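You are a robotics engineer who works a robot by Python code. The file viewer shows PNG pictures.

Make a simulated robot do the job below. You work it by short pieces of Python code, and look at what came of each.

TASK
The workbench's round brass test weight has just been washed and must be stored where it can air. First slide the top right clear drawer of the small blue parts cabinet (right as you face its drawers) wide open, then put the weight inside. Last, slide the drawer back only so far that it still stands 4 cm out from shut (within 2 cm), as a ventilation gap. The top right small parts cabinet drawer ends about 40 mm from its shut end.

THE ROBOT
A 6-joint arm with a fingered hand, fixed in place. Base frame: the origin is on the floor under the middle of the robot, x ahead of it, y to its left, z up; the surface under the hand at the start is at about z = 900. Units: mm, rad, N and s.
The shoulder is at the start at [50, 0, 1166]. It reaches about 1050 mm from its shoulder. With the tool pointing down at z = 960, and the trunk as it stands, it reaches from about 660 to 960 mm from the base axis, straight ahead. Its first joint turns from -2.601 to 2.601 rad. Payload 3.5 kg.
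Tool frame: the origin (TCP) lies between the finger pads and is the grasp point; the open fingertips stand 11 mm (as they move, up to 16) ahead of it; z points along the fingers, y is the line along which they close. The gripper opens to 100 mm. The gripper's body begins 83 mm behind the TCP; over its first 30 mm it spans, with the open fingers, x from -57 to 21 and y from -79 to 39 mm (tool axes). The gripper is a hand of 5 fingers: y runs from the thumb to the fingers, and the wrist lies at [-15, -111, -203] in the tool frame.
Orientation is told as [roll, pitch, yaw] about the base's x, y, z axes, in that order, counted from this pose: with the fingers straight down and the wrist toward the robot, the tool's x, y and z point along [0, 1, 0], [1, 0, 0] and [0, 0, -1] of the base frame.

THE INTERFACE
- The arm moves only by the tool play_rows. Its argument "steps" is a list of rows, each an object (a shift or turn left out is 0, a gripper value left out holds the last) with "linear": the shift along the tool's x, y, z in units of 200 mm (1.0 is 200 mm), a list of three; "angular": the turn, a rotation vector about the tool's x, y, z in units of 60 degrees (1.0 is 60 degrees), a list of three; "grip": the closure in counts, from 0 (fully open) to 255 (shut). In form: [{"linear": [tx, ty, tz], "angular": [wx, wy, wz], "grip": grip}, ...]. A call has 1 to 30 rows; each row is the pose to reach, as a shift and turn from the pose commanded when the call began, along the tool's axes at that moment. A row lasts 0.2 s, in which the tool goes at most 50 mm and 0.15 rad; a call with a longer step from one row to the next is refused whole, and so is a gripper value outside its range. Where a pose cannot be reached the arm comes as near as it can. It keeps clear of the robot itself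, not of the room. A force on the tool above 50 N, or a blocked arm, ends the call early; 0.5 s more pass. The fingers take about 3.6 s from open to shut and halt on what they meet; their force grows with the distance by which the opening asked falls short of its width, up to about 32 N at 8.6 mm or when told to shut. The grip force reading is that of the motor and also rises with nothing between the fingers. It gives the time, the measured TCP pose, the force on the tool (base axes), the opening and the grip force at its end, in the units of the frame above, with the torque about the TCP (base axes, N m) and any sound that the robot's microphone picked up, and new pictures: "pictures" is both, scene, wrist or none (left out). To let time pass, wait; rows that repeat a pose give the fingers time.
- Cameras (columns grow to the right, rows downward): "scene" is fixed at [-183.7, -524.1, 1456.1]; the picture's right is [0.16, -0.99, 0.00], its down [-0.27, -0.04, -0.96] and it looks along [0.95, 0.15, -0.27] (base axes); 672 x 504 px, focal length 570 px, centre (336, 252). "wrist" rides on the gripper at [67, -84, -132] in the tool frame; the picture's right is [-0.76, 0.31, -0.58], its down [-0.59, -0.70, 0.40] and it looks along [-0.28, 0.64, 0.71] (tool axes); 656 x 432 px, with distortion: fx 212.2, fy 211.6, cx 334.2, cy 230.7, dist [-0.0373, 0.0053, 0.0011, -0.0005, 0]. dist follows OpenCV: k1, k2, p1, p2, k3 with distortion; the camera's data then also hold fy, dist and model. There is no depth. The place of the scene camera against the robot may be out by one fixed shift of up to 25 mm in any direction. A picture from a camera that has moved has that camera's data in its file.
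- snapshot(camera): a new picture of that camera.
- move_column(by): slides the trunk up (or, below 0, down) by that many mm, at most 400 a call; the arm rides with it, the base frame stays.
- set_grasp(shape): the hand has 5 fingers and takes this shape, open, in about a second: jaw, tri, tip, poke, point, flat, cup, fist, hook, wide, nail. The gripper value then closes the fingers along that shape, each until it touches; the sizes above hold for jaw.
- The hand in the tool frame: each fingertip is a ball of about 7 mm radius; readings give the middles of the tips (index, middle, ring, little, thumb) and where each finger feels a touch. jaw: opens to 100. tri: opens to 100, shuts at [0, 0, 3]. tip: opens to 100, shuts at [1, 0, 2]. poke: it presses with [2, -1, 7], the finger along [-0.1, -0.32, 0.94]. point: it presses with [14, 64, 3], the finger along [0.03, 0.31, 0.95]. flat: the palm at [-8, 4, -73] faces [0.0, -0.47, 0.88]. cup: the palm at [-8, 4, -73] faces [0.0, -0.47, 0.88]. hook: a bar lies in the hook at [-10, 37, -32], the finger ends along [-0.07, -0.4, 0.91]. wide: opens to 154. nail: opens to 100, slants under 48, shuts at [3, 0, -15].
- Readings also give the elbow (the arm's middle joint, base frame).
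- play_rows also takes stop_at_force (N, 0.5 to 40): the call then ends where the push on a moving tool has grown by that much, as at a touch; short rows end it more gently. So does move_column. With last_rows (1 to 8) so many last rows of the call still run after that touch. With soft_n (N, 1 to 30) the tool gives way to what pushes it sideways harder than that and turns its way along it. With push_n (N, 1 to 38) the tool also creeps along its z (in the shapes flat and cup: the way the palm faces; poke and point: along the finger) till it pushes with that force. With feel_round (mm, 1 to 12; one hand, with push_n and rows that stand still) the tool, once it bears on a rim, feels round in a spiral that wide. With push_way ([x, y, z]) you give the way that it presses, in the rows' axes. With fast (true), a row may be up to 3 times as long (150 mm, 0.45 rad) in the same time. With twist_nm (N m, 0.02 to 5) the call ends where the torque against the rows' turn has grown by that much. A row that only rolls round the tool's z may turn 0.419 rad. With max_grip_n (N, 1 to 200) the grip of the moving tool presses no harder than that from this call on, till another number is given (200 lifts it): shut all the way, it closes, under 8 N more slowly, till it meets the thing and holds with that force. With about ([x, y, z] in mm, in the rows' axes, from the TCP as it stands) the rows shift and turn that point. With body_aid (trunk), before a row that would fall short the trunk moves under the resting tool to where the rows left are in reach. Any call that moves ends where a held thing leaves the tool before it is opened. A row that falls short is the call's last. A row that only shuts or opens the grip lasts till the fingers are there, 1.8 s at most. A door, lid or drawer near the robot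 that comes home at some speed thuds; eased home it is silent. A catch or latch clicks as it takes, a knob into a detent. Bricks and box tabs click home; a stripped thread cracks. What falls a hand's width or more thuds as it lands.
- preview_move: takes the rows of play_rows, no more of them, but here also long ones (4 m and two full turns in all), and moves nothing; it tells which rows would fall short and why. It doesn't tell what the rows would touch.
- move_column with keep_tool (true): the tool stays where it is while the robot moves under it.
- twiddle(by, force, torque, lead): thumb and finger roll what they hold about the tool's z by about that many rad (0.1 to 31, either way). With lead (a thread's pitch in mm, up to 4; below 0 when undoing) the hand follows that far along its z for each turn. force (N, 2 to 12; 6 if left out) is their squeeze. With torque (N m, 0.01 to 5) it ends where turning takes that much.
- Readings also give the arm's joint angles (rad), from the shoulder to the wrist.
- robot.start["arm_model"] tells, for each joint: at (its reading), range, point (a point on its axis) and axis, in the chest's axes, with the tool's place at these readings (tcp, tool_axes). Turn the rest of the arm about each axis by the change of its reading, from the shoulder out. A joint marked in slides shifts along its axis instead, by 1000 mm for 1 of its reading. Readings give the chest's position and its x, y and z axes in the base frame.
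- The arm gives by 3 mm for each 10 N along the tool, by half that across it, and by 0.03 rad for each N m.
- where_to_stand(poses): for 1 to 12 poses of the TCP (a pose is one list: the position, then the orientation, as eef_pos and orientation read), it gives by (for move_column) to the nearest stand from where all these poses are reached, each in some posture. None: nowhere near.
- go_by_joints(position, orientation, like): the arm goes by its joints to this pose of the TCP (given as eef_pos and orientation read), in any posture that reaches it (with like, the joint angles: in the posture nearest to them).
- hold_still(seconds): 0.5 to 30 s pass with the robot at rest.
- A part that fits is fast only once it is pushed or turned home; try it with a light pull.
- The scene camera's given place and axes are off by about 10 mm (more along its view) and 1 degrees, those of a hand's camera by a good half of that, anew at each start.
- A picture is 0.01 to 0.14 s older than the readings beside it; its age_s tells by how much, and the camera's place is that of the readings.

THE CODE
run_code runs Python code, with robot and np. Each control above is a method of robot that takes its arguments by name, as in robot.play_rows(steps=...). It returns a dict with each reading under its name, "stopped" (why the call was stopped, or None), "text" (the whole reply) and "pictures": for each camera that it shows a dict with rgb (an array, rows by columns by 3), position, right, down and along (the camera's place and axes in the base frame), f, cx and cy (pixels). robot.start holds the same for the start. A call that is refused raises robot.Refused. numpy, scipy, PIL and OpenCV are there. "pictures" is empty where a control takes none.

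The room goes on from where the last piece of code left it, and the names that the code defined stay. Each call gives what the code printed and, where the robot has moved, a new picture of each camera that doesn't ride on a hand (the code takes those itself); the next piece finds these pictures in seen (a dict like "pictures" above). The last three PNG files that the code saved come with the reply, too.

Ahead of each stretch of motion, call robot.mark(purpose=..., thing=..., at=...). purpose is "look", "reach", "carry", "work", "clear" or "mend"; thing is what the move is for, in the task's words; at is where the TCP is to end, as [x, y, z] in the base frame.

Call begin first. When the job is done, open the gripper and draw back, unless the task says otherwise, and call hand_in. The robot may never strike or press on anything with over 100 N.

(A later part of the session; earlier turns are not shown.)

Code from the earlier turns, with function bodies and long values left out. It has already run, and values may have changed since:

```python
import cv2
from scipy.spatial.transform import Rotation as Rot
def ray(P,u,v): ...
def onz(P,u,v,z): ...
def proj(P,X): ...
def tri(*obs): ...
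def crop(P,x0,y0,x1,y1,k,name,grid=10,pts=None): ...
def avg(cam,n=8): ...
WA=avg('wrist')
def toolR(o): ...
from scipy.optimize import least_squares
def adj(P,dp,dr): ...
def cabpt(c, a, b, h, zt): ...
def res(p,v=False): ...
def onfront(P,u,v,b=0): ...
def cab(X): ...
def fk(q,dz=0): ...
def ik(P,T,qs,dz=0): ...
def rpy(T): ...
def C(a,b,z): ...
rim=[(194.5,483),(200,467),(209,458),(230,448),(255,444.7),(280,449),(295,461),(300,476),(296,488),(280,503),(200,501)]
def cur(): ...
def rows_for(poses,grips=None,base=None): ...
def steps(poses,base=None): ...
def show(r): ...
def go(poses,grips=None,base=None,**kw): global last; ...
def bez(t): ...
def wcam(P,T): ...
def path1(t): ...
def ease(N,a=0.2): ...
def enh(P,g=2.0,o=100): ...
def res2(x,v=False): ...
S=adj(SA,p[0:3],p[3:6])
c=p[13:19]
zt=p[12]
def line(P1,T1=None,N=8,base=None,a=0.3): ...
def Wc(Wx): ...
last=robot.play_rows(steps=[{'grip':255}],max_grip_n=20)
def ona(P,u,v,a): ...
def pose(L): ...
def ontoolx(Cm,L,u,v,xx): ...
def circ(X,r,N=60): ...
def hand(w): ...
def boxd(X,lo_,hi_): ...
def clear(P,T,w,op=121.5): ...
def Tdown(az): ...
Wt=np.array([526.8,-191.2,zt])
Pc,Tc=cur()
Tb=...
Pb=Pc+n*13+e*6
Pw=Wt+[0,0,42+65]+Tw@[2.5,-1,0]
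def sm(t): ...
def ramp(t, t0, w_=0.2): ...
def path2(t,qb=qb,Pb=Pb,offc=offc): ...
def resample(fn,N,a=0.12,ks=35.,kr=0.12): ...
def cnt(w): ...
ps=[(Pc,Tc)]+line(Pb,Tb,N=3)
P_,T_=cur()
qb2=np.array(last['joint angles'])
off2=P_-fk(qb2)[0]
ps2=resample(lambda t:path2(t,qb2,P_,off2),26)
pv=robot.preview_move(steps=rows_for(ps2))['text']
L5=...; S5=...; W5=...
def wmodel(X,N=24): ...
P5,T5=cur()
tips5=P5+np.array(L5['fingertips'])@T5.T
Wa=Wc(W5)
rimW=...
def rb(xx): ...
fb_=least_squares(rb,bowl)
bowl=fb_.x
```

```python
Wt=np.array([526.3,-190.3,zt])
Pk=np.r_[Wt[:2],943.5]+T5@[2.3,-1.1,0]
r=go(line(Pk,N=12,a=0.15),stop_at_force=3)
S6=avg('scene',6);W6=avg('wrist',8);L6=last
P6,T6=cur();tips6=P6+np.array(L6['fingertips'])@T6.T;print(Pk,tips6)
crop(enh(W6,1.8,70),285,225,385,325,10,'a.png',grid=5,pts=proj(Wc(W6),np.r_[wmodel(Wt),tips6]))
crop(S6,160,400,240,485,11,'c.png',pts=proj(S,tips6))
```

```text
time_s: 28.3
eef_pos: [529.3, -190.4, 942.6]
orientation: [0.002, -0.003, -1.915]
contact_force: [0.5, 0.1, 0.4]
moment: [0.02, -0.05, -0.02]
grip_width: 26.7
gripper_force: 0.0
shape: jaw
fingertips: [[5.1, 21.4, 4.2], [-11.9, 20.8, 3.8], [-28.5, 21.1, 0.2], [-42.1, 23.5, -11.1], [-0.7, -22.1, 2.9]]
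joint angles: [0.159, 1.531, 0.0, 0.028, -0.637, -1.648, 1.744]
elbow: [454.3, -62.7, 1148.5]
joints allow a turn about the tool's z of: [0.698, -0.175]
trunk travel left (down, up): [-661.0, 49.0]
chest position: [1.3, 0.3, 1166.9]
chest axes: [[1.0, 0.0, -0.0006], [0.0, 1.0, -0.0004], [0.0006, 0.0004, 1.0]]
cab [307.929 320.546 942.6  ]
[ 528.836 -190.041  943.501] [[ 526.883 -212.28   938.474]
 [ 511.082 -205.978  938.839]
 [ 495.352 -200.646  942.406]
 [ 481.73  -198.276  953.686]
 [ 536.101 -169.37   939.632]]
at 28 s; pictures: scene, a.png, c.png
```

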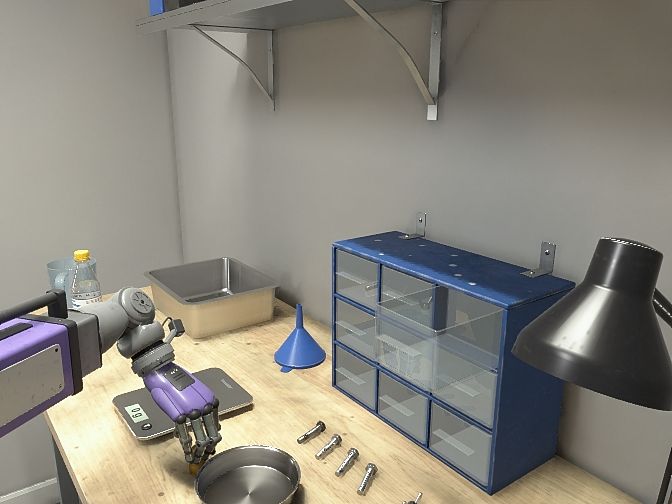

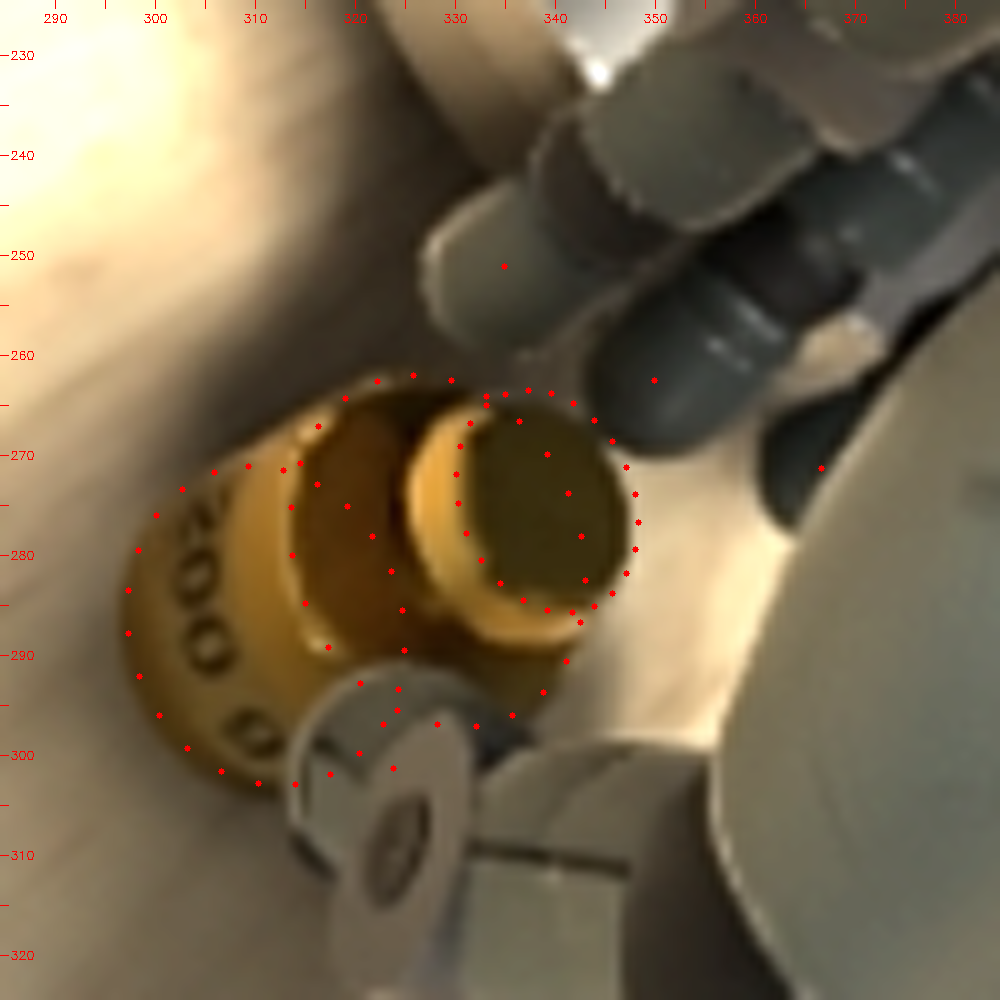

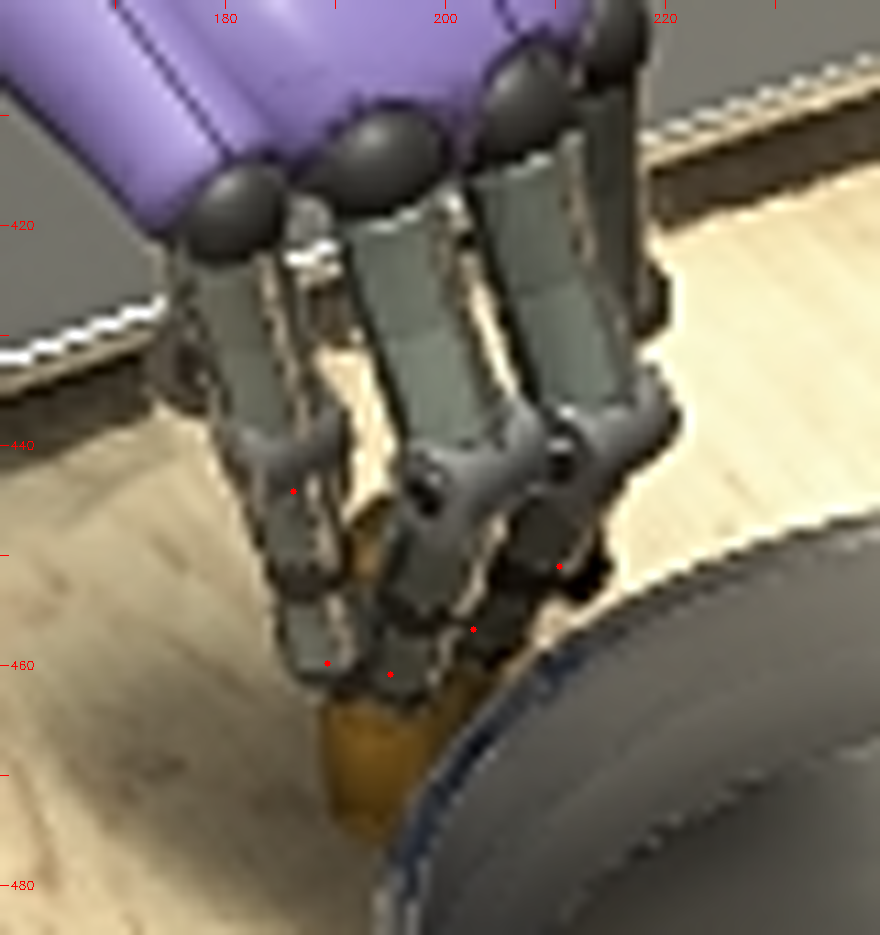

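```python
last=robot.play_rows(steps=[{'grip':255}],max_grip_n=12);show(last)
W7=avg('wrist',6);P7,T7=cur();tips7=P7+np.array(last['fingertips'])@T7.T;L7=last
crop(enh(W7,1.8,70),285,225,385,325,10,'a.png',grid=5,pts=proj(Wc(W7),np.r_[wmodel(Wt),tips7]))
```

```text
time_s: 29.8
eef_pos: [529.4, -190.5, 943.1]
orientation: [0.002, -0.003, -1.915]
contact_force: [0.3, -0.5, 0.3]
mean force: [0.0, 0.01, 0.09]
moment: [0.0, -0.04, -0.04]
grip_width: 12.4
gripper_force: 8.2
shape: jaw
fingertips: [[5.3, 12.0, 3.4], [-11.0, 13.8, 3.9], [-27.4, 8.1, -0.4], [-43.1, 11.5, -11.1], [0.0, -13.6, 2.0]]
touch: [[3.3, 8.7, 3.6], [-8.0, 9.9, 3.4], -, -, [-1.6, -8.0, 4.0]]
joint angles: [0.159, 1.531, 0.0, 0.028, -0.637, -1.648, 1.744]
elbow: [454.2, -64.6, 1148.2]
joints allow a turn about the tool's z of: [0.698, -0.175]
trunk travel left (down, up): [-661.0, 49.0]
chest position: [1.2, 0.2, 1167.0]
chest axes: [[1.0, 0.0, -0.0006], [0.0, 1.0, -0.0004], [0.0006, 0.0004, 1.0]]
cab [307.929 320.405 943.1  ]
at 30 s; pictures: scene, a.png
```

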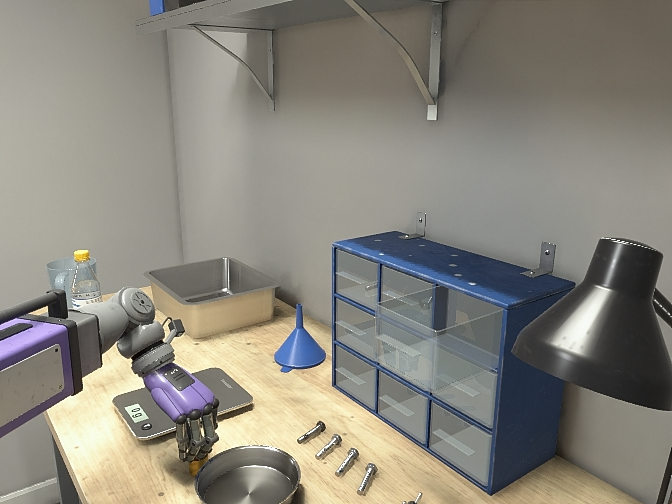

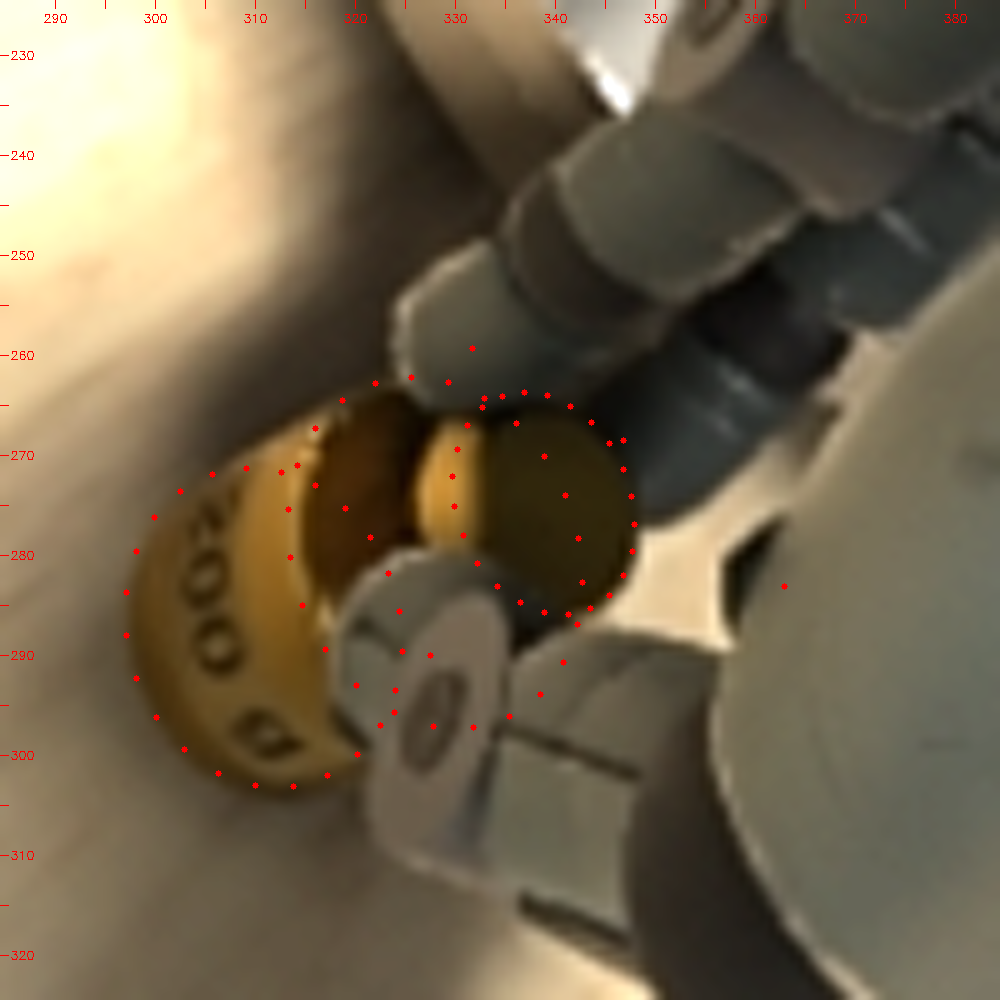

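```python
Td=Tdown(-60);Pd=C(89,60,1109+41.3)
robot.mark(purpose='carry',thing='round brass test weight',at=[float(v) for v in Pd])
r=go([(P7+[0,0,h],T7) for h in (3,9,18,29,40,50)])
W8=avg('wrist',6);S8=avg('scene',3);P8,T8=cur();L8=last
crop(enh(W8,1.8,70),285,225,385,325,10,'a.png',grid=5,pts=proj(Wc(W7),np.r_[wmodel(Wt),tips7]))
crop(S8,150,370,250,485,8,'c.png')
```

```text
time_s: 31.1
eef_pos: [529.3, -191.0, 974.8]
orientation: [0.002, -0.003, -1.917]
contact_force: [-0.5, 0.6, -0.2]
moment: [-0.06, 0.0, 0.04]
grip_width: 5.5
gripper_force: 0.0
shape: jaw
fingertips: [[6.3, 5.9, 2.7], [-10.8, 6.7, 4.3], [-26.9, 3.9, -0.1], [-42.7, 7.0, -12.0], [-0.2, -9.1, 2.7]]
joint angles: [0.161, 1.595, 0.0, 0.028, -0.641, -1.7, 1.705]
elbow: [452.3, -65.0, 1177.1]
joints allow a turn about the tool's z of: [0.524, -0.175]
trunk travel left (down, up): [-661.0, 49.0]
chest position: [1.2, 0.3, 1166.9]
chest axes: [[1.0, 0.0, -0.0005], [0.0, 1.0, -0.0004], [0.0005, 0.0004, 1.0]]
stopped in row 5: the held thing left the tool; the commanded pose is now the measured one
cab [307.504 320.123 974.8  ]
at 31 s; pictures: scene, a.png, c.png
```

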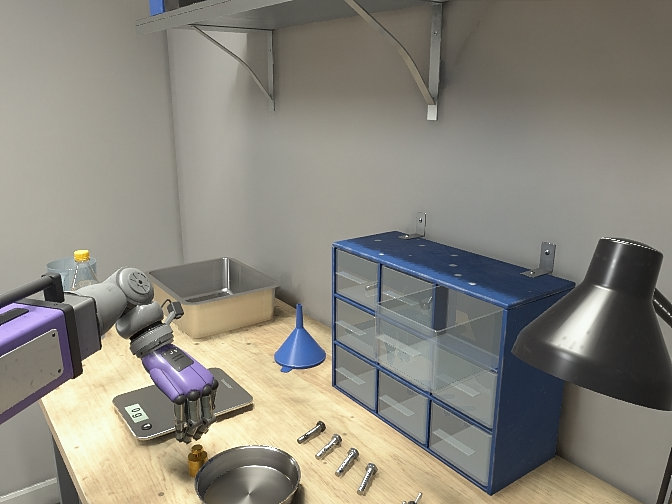

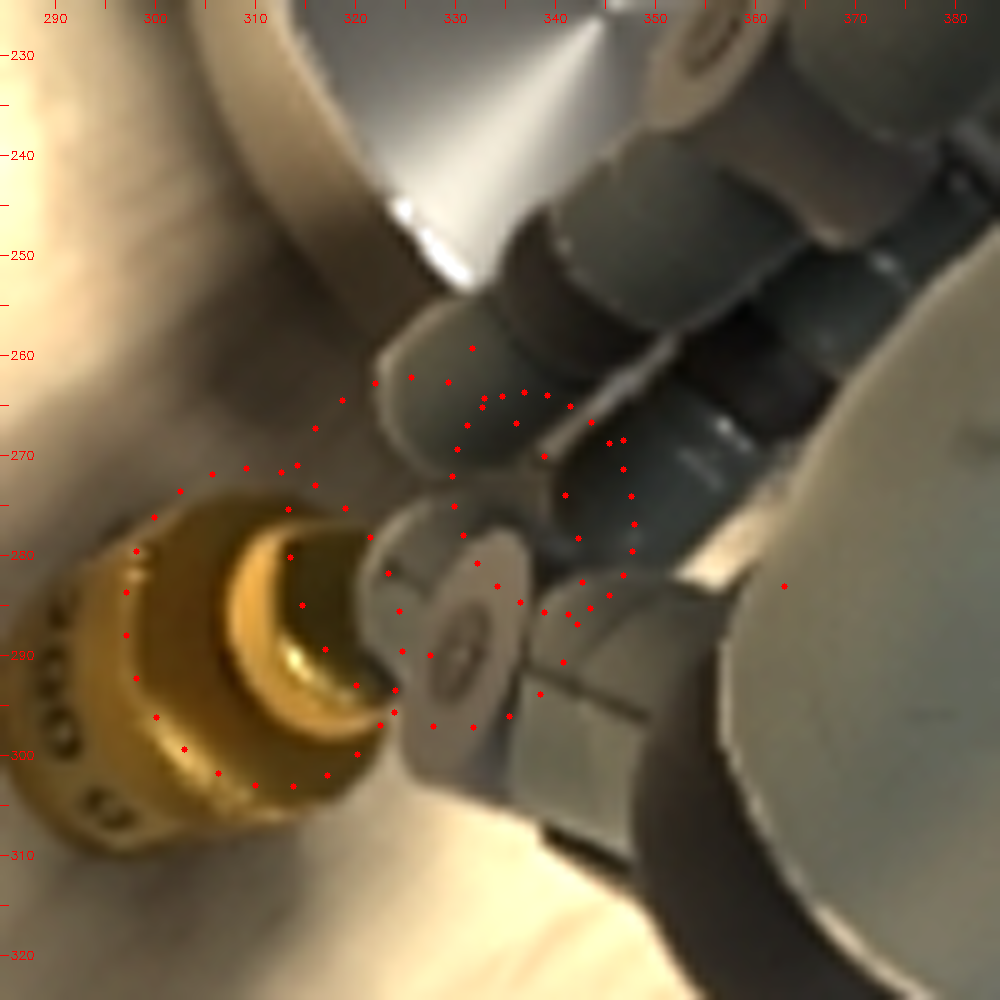

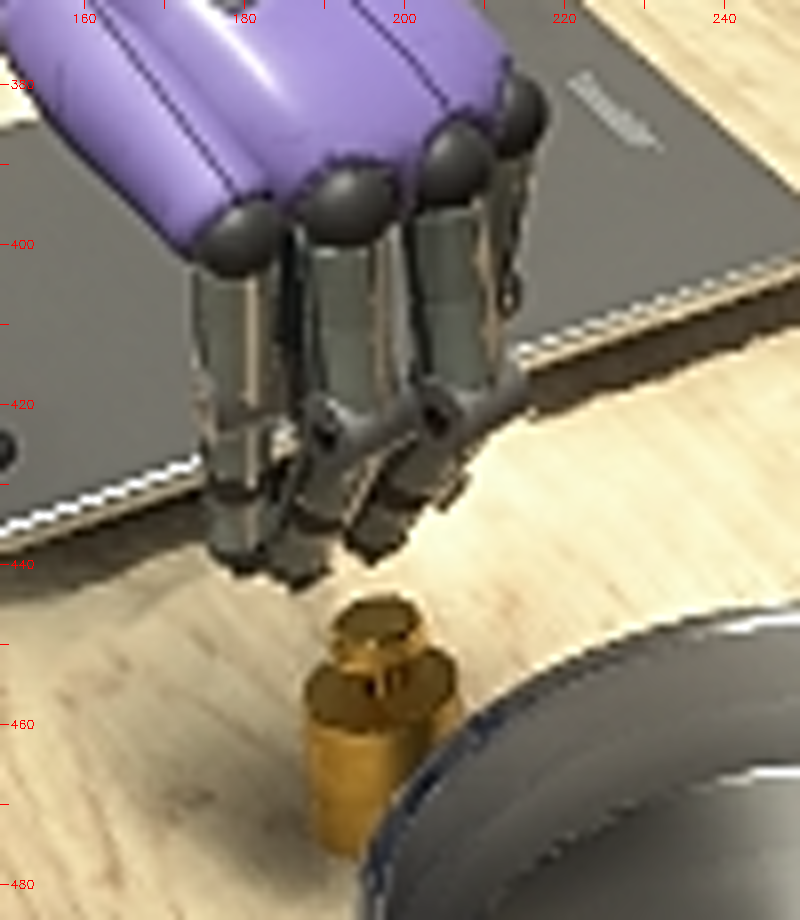

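```python
W9=avg('wrist',8);S9=avg('scene',8)
crop(enh(W9,1.8,70),275,255,355,325,13,'a.png',grid=5,pts=proj(Wc(W9),wmodel(Wt)))
crop(S9,180,436,220,482,22,'b.png',grid=5,pts=proj(S,wmodel(Wt,12)))
print(W9['position'],W8['position'])
```

```text
[ 621.2 -132.4 1107.2] [ 621.2 -132.4 1107.2]
at 31 s; pictures: a.png, b.png
```

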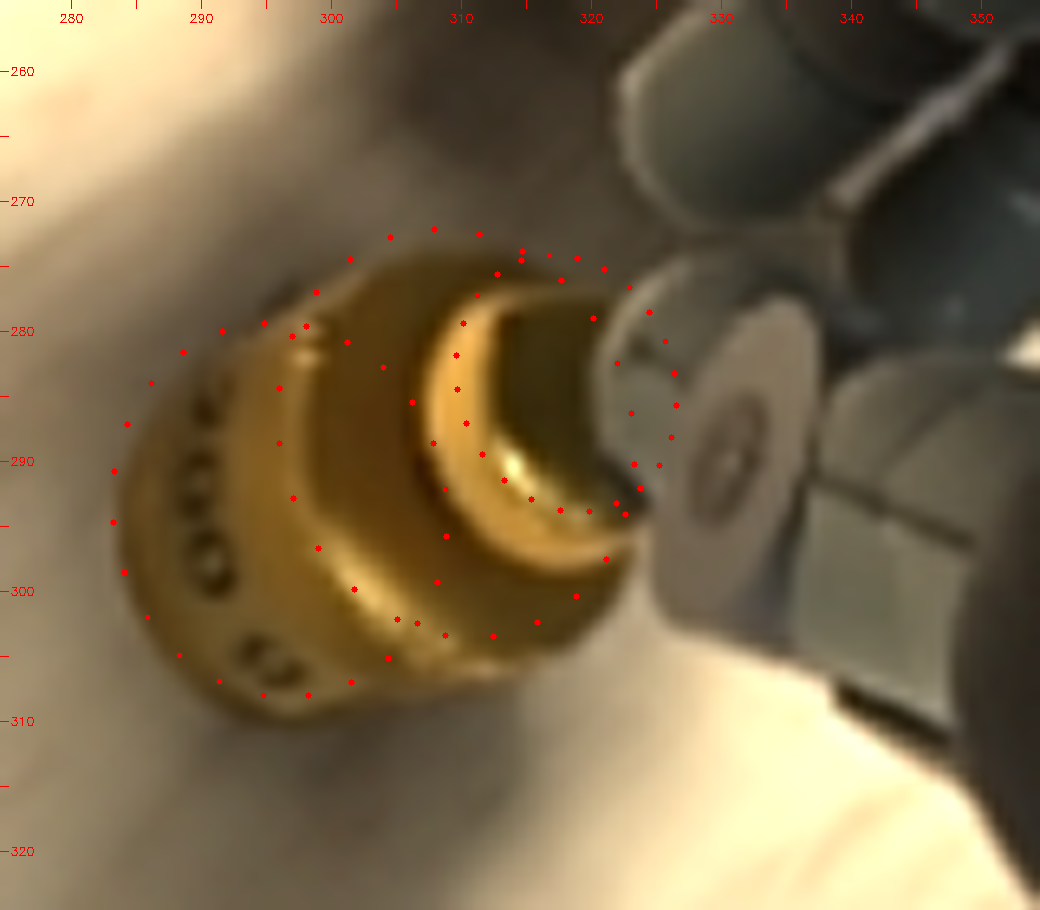

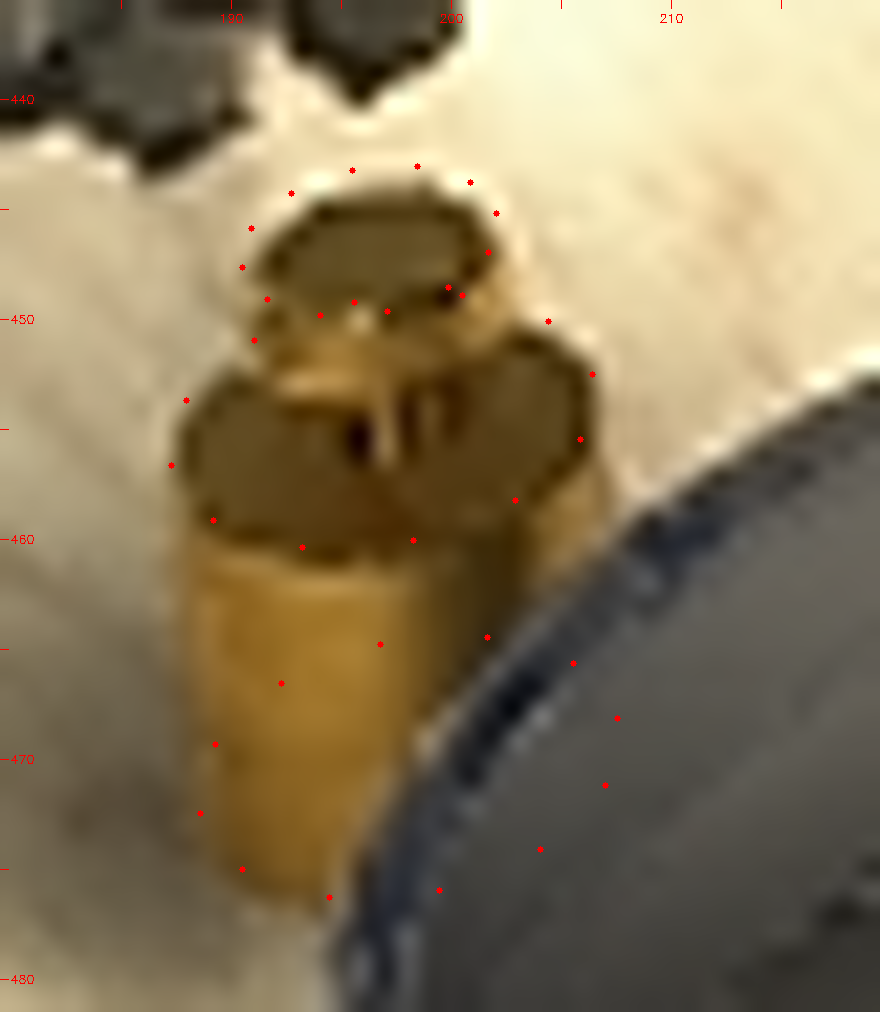

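```python
print(tri((S,196.9,455.4),(Wc(W9),311.2,289.9)))
Wt=np.array([524.4,-190.5,zt])
Pk=np.r_[Wt[:2],940.0]+T8@[2.7,-1.2,0]
robot.mark(purpose='mend',thing='round brass test weight',at=[float(v) for v in Pk])
ps=line(Pk,N=9,a=0.25)
r=go(ps,[cnt(w) for w in (12,18,24,24,24,24,24,24,24)],stop_at_force=2.5)
W10=avg('wrist',6);P10,T10=cur();tips10=P10+np.array(last['fingertips'])@T10.T
crop(enh(W10,1.8,70),285,225,385,325,10,'a.png',grid=5,pts=proj(Wc(W10),np.r_[wmodel(Wt),tips10]))
if last['stopped'] is None:
    last=robot.play_rows(steps=[{'grip':255},{},{}],max_grip_n=28);show(last)
    W11=avg('wrist',6);P11,T11=cur();tips11=P11+np.array(last['fingertips'])@T11.T
    crop(enh(W11,1.8,70),285,225,385,325,10,'b.png',grid=5,pts=proj(Wc(W11),np.r_[wmodel(Wt),tips11]))
```

```text
(array([ 524.952, -189.514,  929.284]), [1.1, 1.1])
time_s: 33.2
eef_pos: [525.2, -189.9, 940.2]
orientation: [0.002, -0.003, -1.915]
contact_force: [0.0, 0.3, 1.1]
moment: [0.01, -0.01, -0.01]
grip_width: 19.8
gripper_force: 0.0
shape: jaw
fingertips: [[6.0, 18.8, 3.5], [-10.7, 19.7, 3.8], [-27.7, 18.6, 0.4], [-41.9, 21.3, -10.7], [0.0, -19.8, 2.8]]
joint angles: [0.159, 1.525, 0.0, 0.026, -0.637, -1.646, 1.747]
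elbow: [451.9, -62.6, 1151.5]
joints allow a turn about the tool's z of: [0.698, -0.175]
trunk travel left (down, up): [-661.0, 49.0]
chest position: [1.3, 0.3, 1166.9]
chest axes: [[1.0, 0.0, -0.0006], [0.0, 1.0, -0.0004], [0.0006, 0.0004, 1.0]]
cab [305.394 323.806 940.2  ]
time_s: 34.9
eef_pos: [526.8, -189.7, 939.9]
orientation: [0.001, -0.003, -1.917]
contact_force: [-1.0, 0.2, 0.3]
mean force: [-0.12, -0.21, 0.47]
moment: [-0.02, 0.07, -0.01]
grip_width: 8.5
gripper_force: 24.4
shape: jaw
fingertips: [[5.4, 11.2, 3.5], [-10.6, 12.9, 4.3], [-27.9, 6.4, 0.5], [-42.7, 7.9, -11.9], [0.2, -12.1, 2.1]]
touch: [[4.4, 8.6, 1.2], [-8.5, 12.3, 6.3], -, -, [-1.6, -9.6, 2.8]]
joint angles: [0.159, 1.527, 0.0, 0.026, -0.637, -1.648, 1.745]
elbow: [450.8, -65.3, 1148.7]
joints allow a turn about the tool's z of: [0.698, -0.175]
trunk travel left (down, up): [-661.0, 49.0]
chest position: [1.2, 0.3, 1167.0]
chest axes: [[1.0, 0.0, -0.0005], [0.0, 1.0, -0.0004], [0.0005, 0.0004, 1.0]]
cab [306.664 322.813 939.9  ]
at 35 s; pictures: scene, a.png, b.png
```

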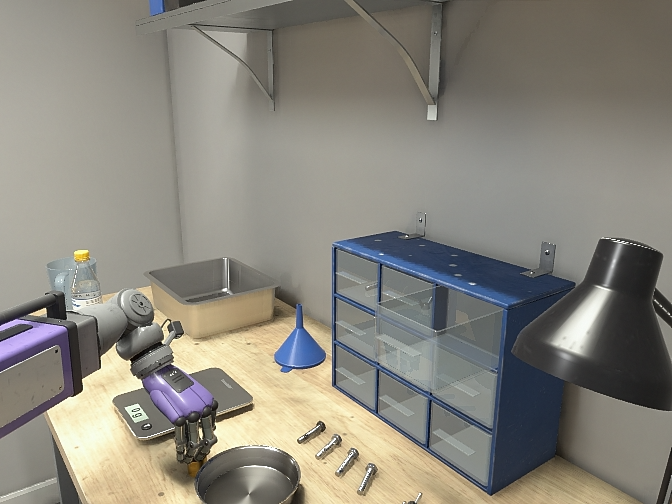

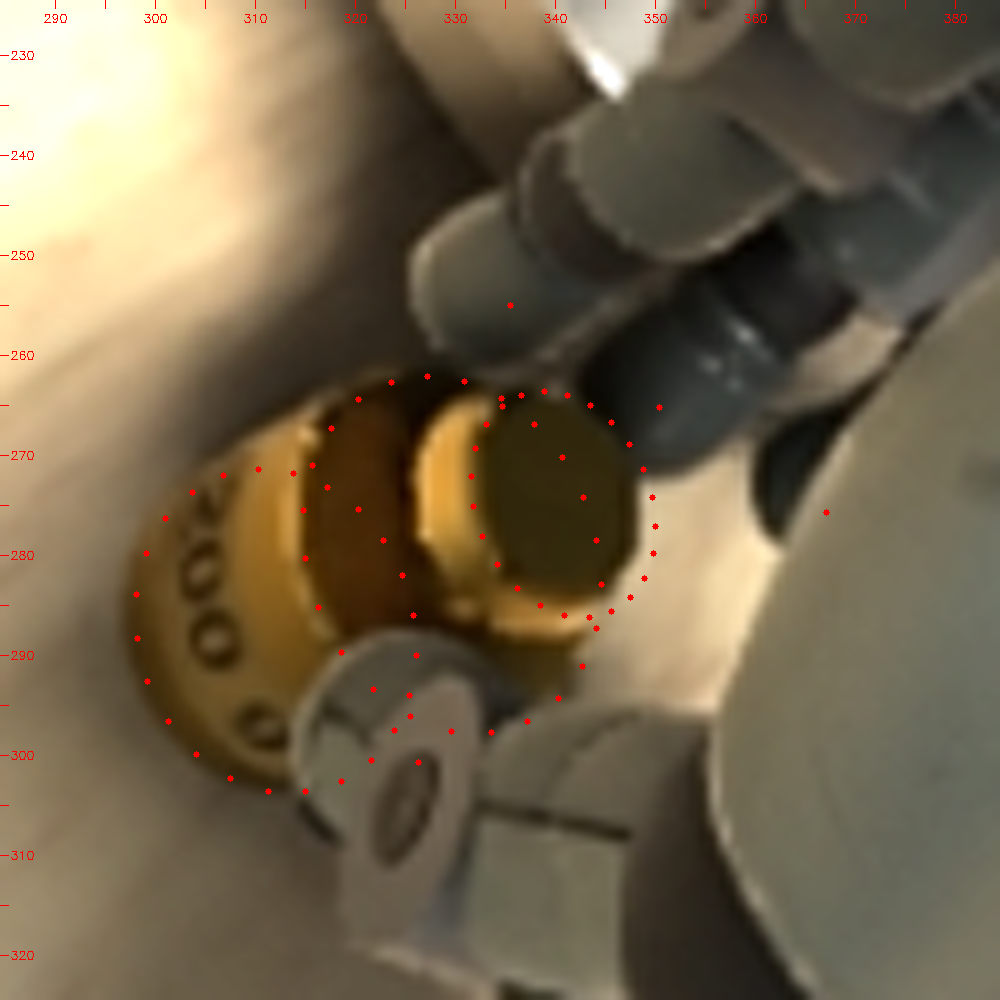

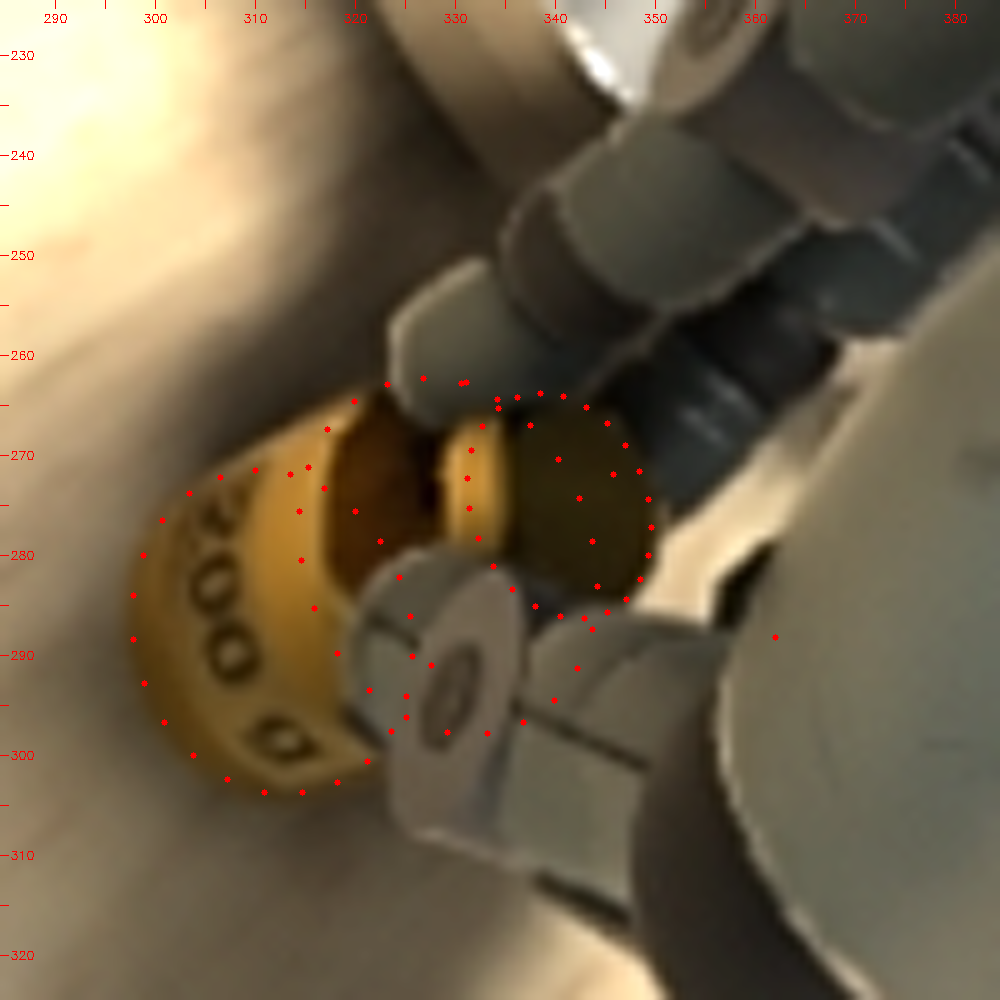

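```python
robot.mark(purpose='carry',thing='round brass test weight',at=[float(v) for v in Pd])
r=go([(P11+[0,0,h],T11) for h in (1.5,4,8,12,15)])
W12=avg('wrist',6);S12=avg('scene',4);P12,T12=cur();L12=last
crop(enh(W12,1.8,70),285,225,385,325,10,'a.png',grid=5,pts=proj(Wc(W11),np.r_[wmodel(Wt),tips11]))
crop(S12,160,400,240,485,10,'c.png')
```

```text
time_s: 36.4
eef_pos: [525.9, -191.1, 953.9]
orientation: [0.001, -0.003, -1.917]
contact_force: [0.0, -0.3, -2.6]
moment: [0.0, 0.0, -0.01]
grip_width: 0.0
gripper_force: 28.0
shape: jaw
fingertips: [[5.3, -3.2, -1.2], [-16.6, 15.9, 6.8], [-28.2, 0.7, 0.4], [-43.2, 2.3, -12.6], [-1.8, -7.5, 2.5]]
touch: [-, [-14.8, 14.7, 5.0], -, -, -]
joint angles: [0.161, 1.557, 0.0, 0.026, -0.637, -1.669, 1.728]
elbow: [449.0, -63.1, 1159.2]
joints allow a turn about the tool's z of: [0.698, -0.175]
trunk travel left (down, up): [-661.0, 49.0]
chest position: [1.4, 0.2, 1166.9]
chest axes: [[1.0, 0.0, -0.0007], [0.0, 1.0, -0.0004], [0.0007, 0.0004, 1.0]]
cab [305.036 322.464 953.9  ]
at 36 s; pictures: scene, a.png, c.png
```

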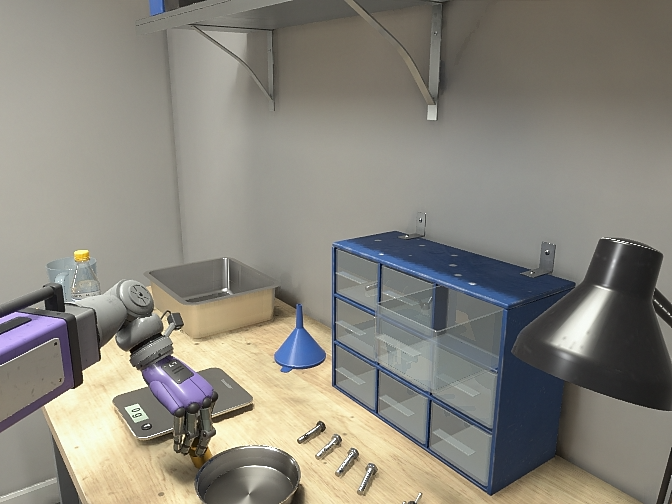

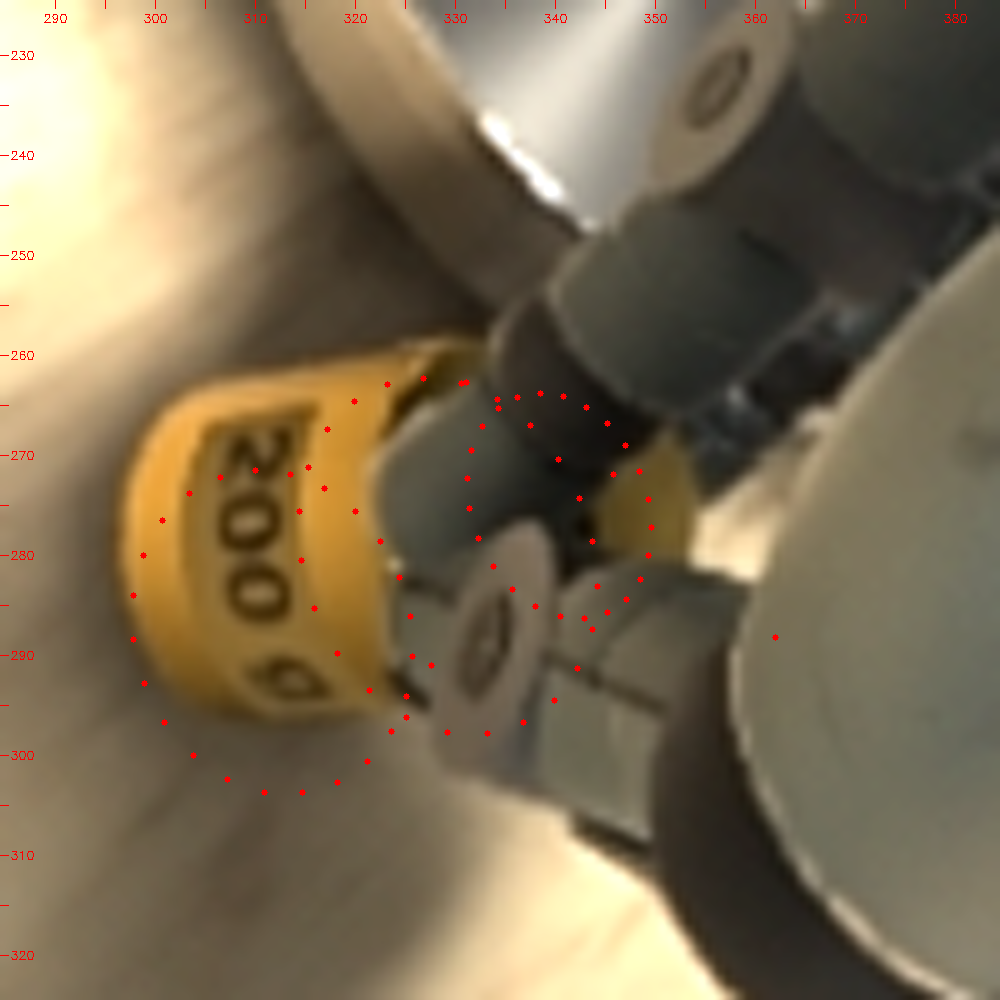

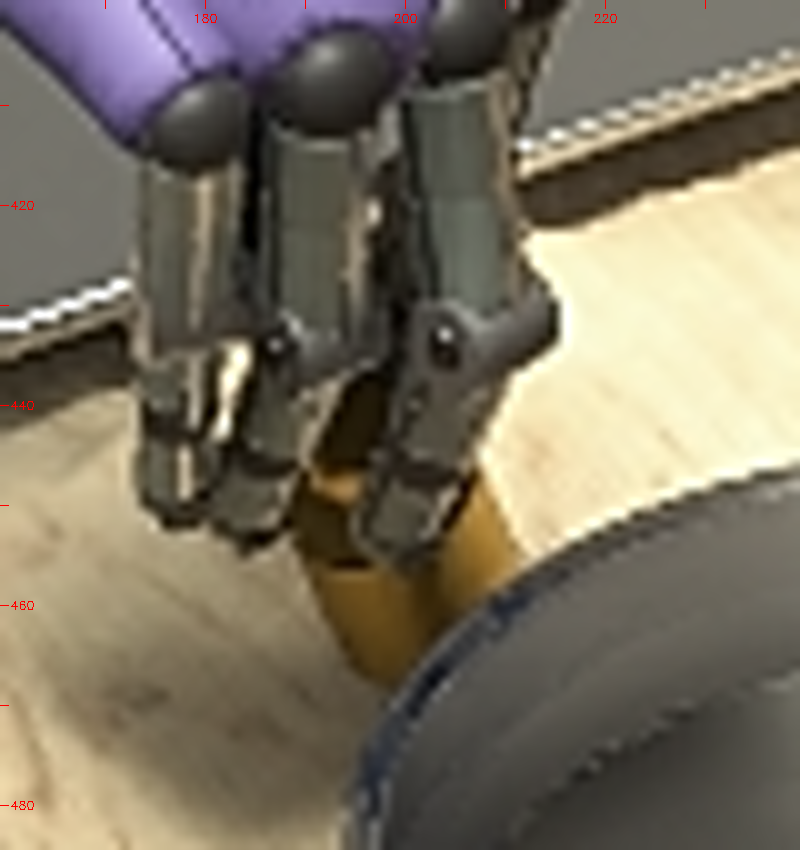

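```python
W13=avg('wrist',8);S13=avg('scene',8)
print(np.abs(W13['rgb'][255:305,290:360].astype(float)-W12['rgb'][255:305,290:360]).mean())
def wm(xx,P,T,N=40,parts=((0,14.5),(28.3,14.5),(36,8.7),(42.8,8.7))):
    Rw=Rot.from_rotvec([xx[3],xx[4],0]).as_matrix();out=[]
    for h,r_ in parts: out.append(P+(circ(np.array([0,0,-(h-36.)]),r_,N)@Rw.T+xx[:3])@T.T)
    return out
def hulld(pts,uv):
    hh=cv2.convexHull(pts.astype(np.float32));return [cv2.pointPolygonTest(hh,(float(u),float(v)),True) for u,v in uv]
bw=[(296.3,278),(297.5,270),(301,264.5),(307,262),(320,260),(330,258),(298,287),(303,293.5),(311,296.7),(320,296)]
kw_=[(354.5,276),(352.5,269),(353,280)]
bs=[(188.7,452),(191,460),(194,466),(198,468.7),(211.5,454.5),(208,447)]
ks_=[(190.3,447),(194,450),(192,441),(196,436.5)]
def rw(xx):
    m=wm(xx,P12,T12);Wa=Wc(W13)
    return np.r_[hulld(proj(Wa,np.r_[m[0],m[1]]),bw),hulld(proj(Wa,np.r_[m[2],m[3]]),kw_),hulld(proj(S,np.r_[m[0],m[1]]),bs),hulld(proj(S,np.r_[m[2],m[3]]),ks_)]
fw=least_squares(rw,[-8,5,2,-.2,.3],diff_step=1e-2);print(fw.x,np.degrees(np.linalg.norm(fw.x[3:])),fw.fun.round(1))
m=wm(fw.x,P12,T12,20);print('lowest',m[0][:,2].min()-zt)
Rw=Rot.from_rotvec([*fw.x[3:],0]).as_matrix()
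for t_ in L12['fingertips']:
    d=Rw.T@(np.array(t_)-fw.x[:3]);print('r',round(np.hypot(*d[:2]),1),'h',round(36-d[2],1),'az',round(np.degrees(np.arctan2(d[1],d[0]))))
crop(enh(W13,1.8,70),285,225,385,325,10,'a.png',grid=5,pts=proj(Wc(W13),np.concatenate(m)))
crop(S13,165,420,225,480,15,'c.png',pts=proj(S,np.concatenate(m)))
```

```text
0.7598095238095238
[-5.673  5.37   1.492  0.063  0.321] 18.725948390562298 [ 0.2 -0.2 -0.5 -0.7  0.1  0.2  0.2  0.5 -1.  -1.1 -0.6  0.4  0.3  0.4 -0.3  0.  -0.7 -1.  -0.2 -0.3 -0.   1.1 -1.1]
lowest 11.841660993253186
r 14.1 h 34.6 az -38
r 16.0 h 35.1 az 138
r 21.7 h 43.8 az -167
r 31.5 h 61.0 az -172
r 13.1 h 33.0 az -76
at 36 s; pictures: a.png, c.png
```

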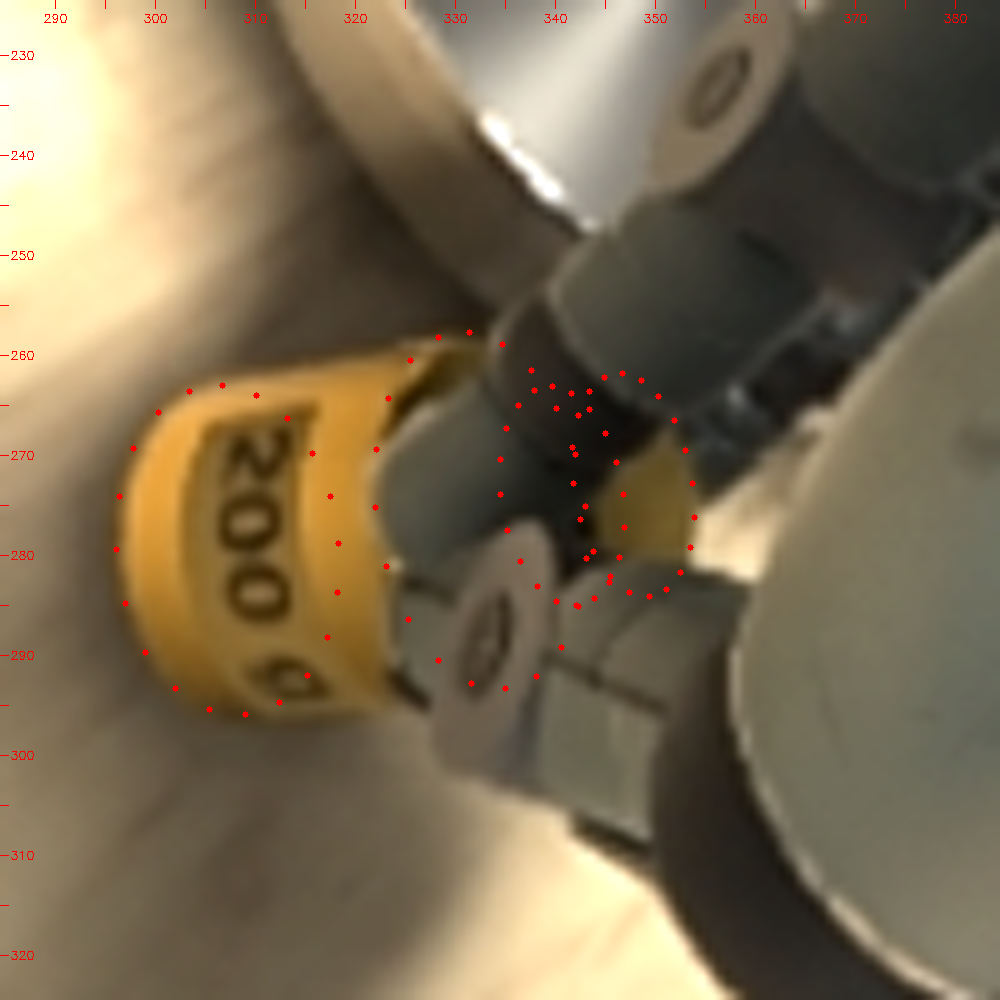

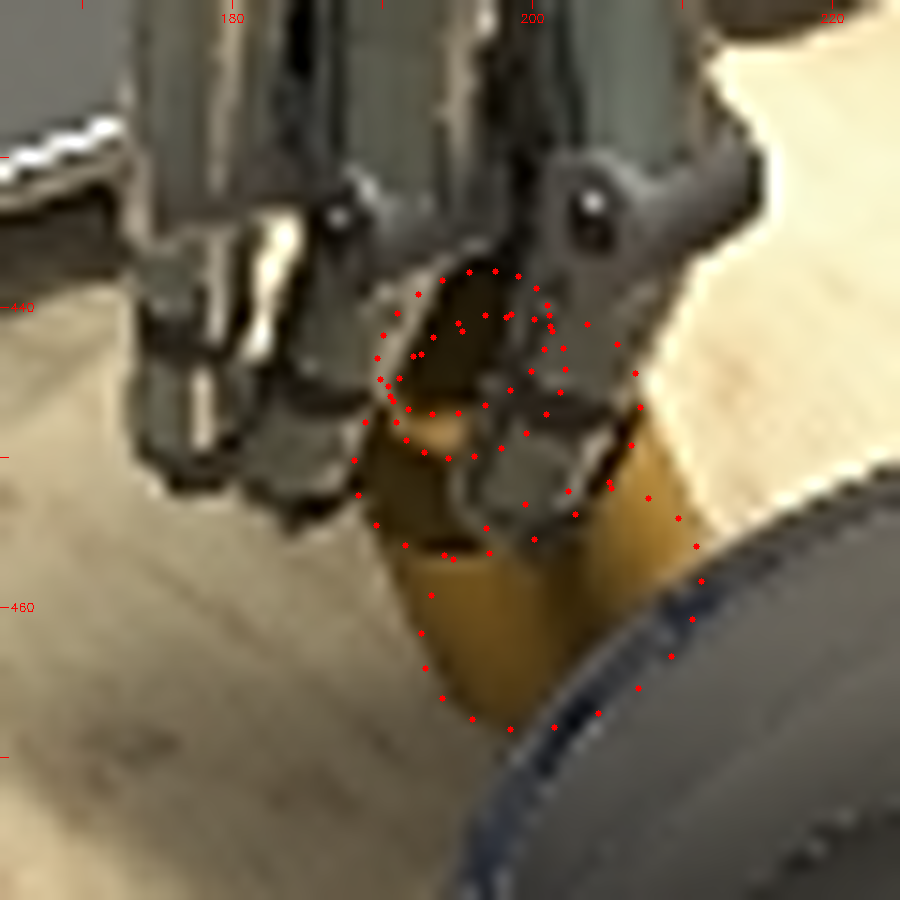

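```python
last=robot.hold_still(seconds=3);show(last)
W14=avg('wrist',8);S14=avg('scene',6)
def shift(A,B,box=(298,262,322,297)):
    x0,y0,x1,y1=box
    a=cv2.cvtColor(A['rgb'],cv2.COLOR_RGB2GRAY).astype(np.float32);b=cv2.cvtColor(B['rgb'],cv2.COLOR_RGB2GRAY).astype(np.float32)
    k=8;t=cv2.resize(a[y0:y1,x0:x1],None,fx=k,fy=k,interpolation=cv2.INTER_CUBIC);s=cv2.resize(b[y0-12:y1+12,x0-12:x1+12],None,fx=k,fy=k,interpolation=cv2.INTER_CUBIC)
    mm=cv2.matchTemplate(s,t,cv2.TM_CCOEFF_NORMED);_,v,_,l=cv2.minMaxLoc(mm);return l[0]/k-12,l[1]/k-12,round(v,3)
print(shift(W13,W14,(303,266,319,295)))
crop(enh(W14,1.8,70),285,225,385,325,10,'a.png',grid=5,pts=proj(Wc(W13),np.concatenate(m)))
crop(S14,165,420,225,480,15,'c.png',pts=proj(S,np.concatenate(m)))
```

```text
time_s: 39.4
eef_pos: [526.1, -191.0, 953.8]
orientation: [0.002, -0.003, -1.915]
contact_force: [0.0, -0.8, -2.6]
mean force: [-0.02, 0.02, -2.01]
moment: [-0.02, 0.02, -0.04]
grip_width: 0.0
gripper_force: 27.9
shape: jaw
fingertips: [[6.1, -3.5, -0.5], [-13.5, 17.7, 8.0], [-28.4, -0.5, 1.4], [-42.8, 1.6, -12.9], [-1.9, -6.7, 2.8]]
touch: [-, [-10.9, 14.7, 6.3], -, -, [-1.5, -4.7, 2.4]]
joint angles: [0.161, 1.557, 0.0, 0.026, -0.637, -1.669, 1.728]
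elbow: [449.0, -63.1, 1159.2]
trunk travel left (down, up): [-661.0, 49.0]
chest position: [1.4, 0.2, 1166.9]
chest axes: [[1.0, 0.0, -0.0007], [0.0, 1.0, -0.0004], [0.0007, 0.0004, 1.0]]
cab [305.248 322.393 953.8  ]
(-1.0, 0.25, 0.976)
at 39 s; pictures: scene, a.png, c.png
```

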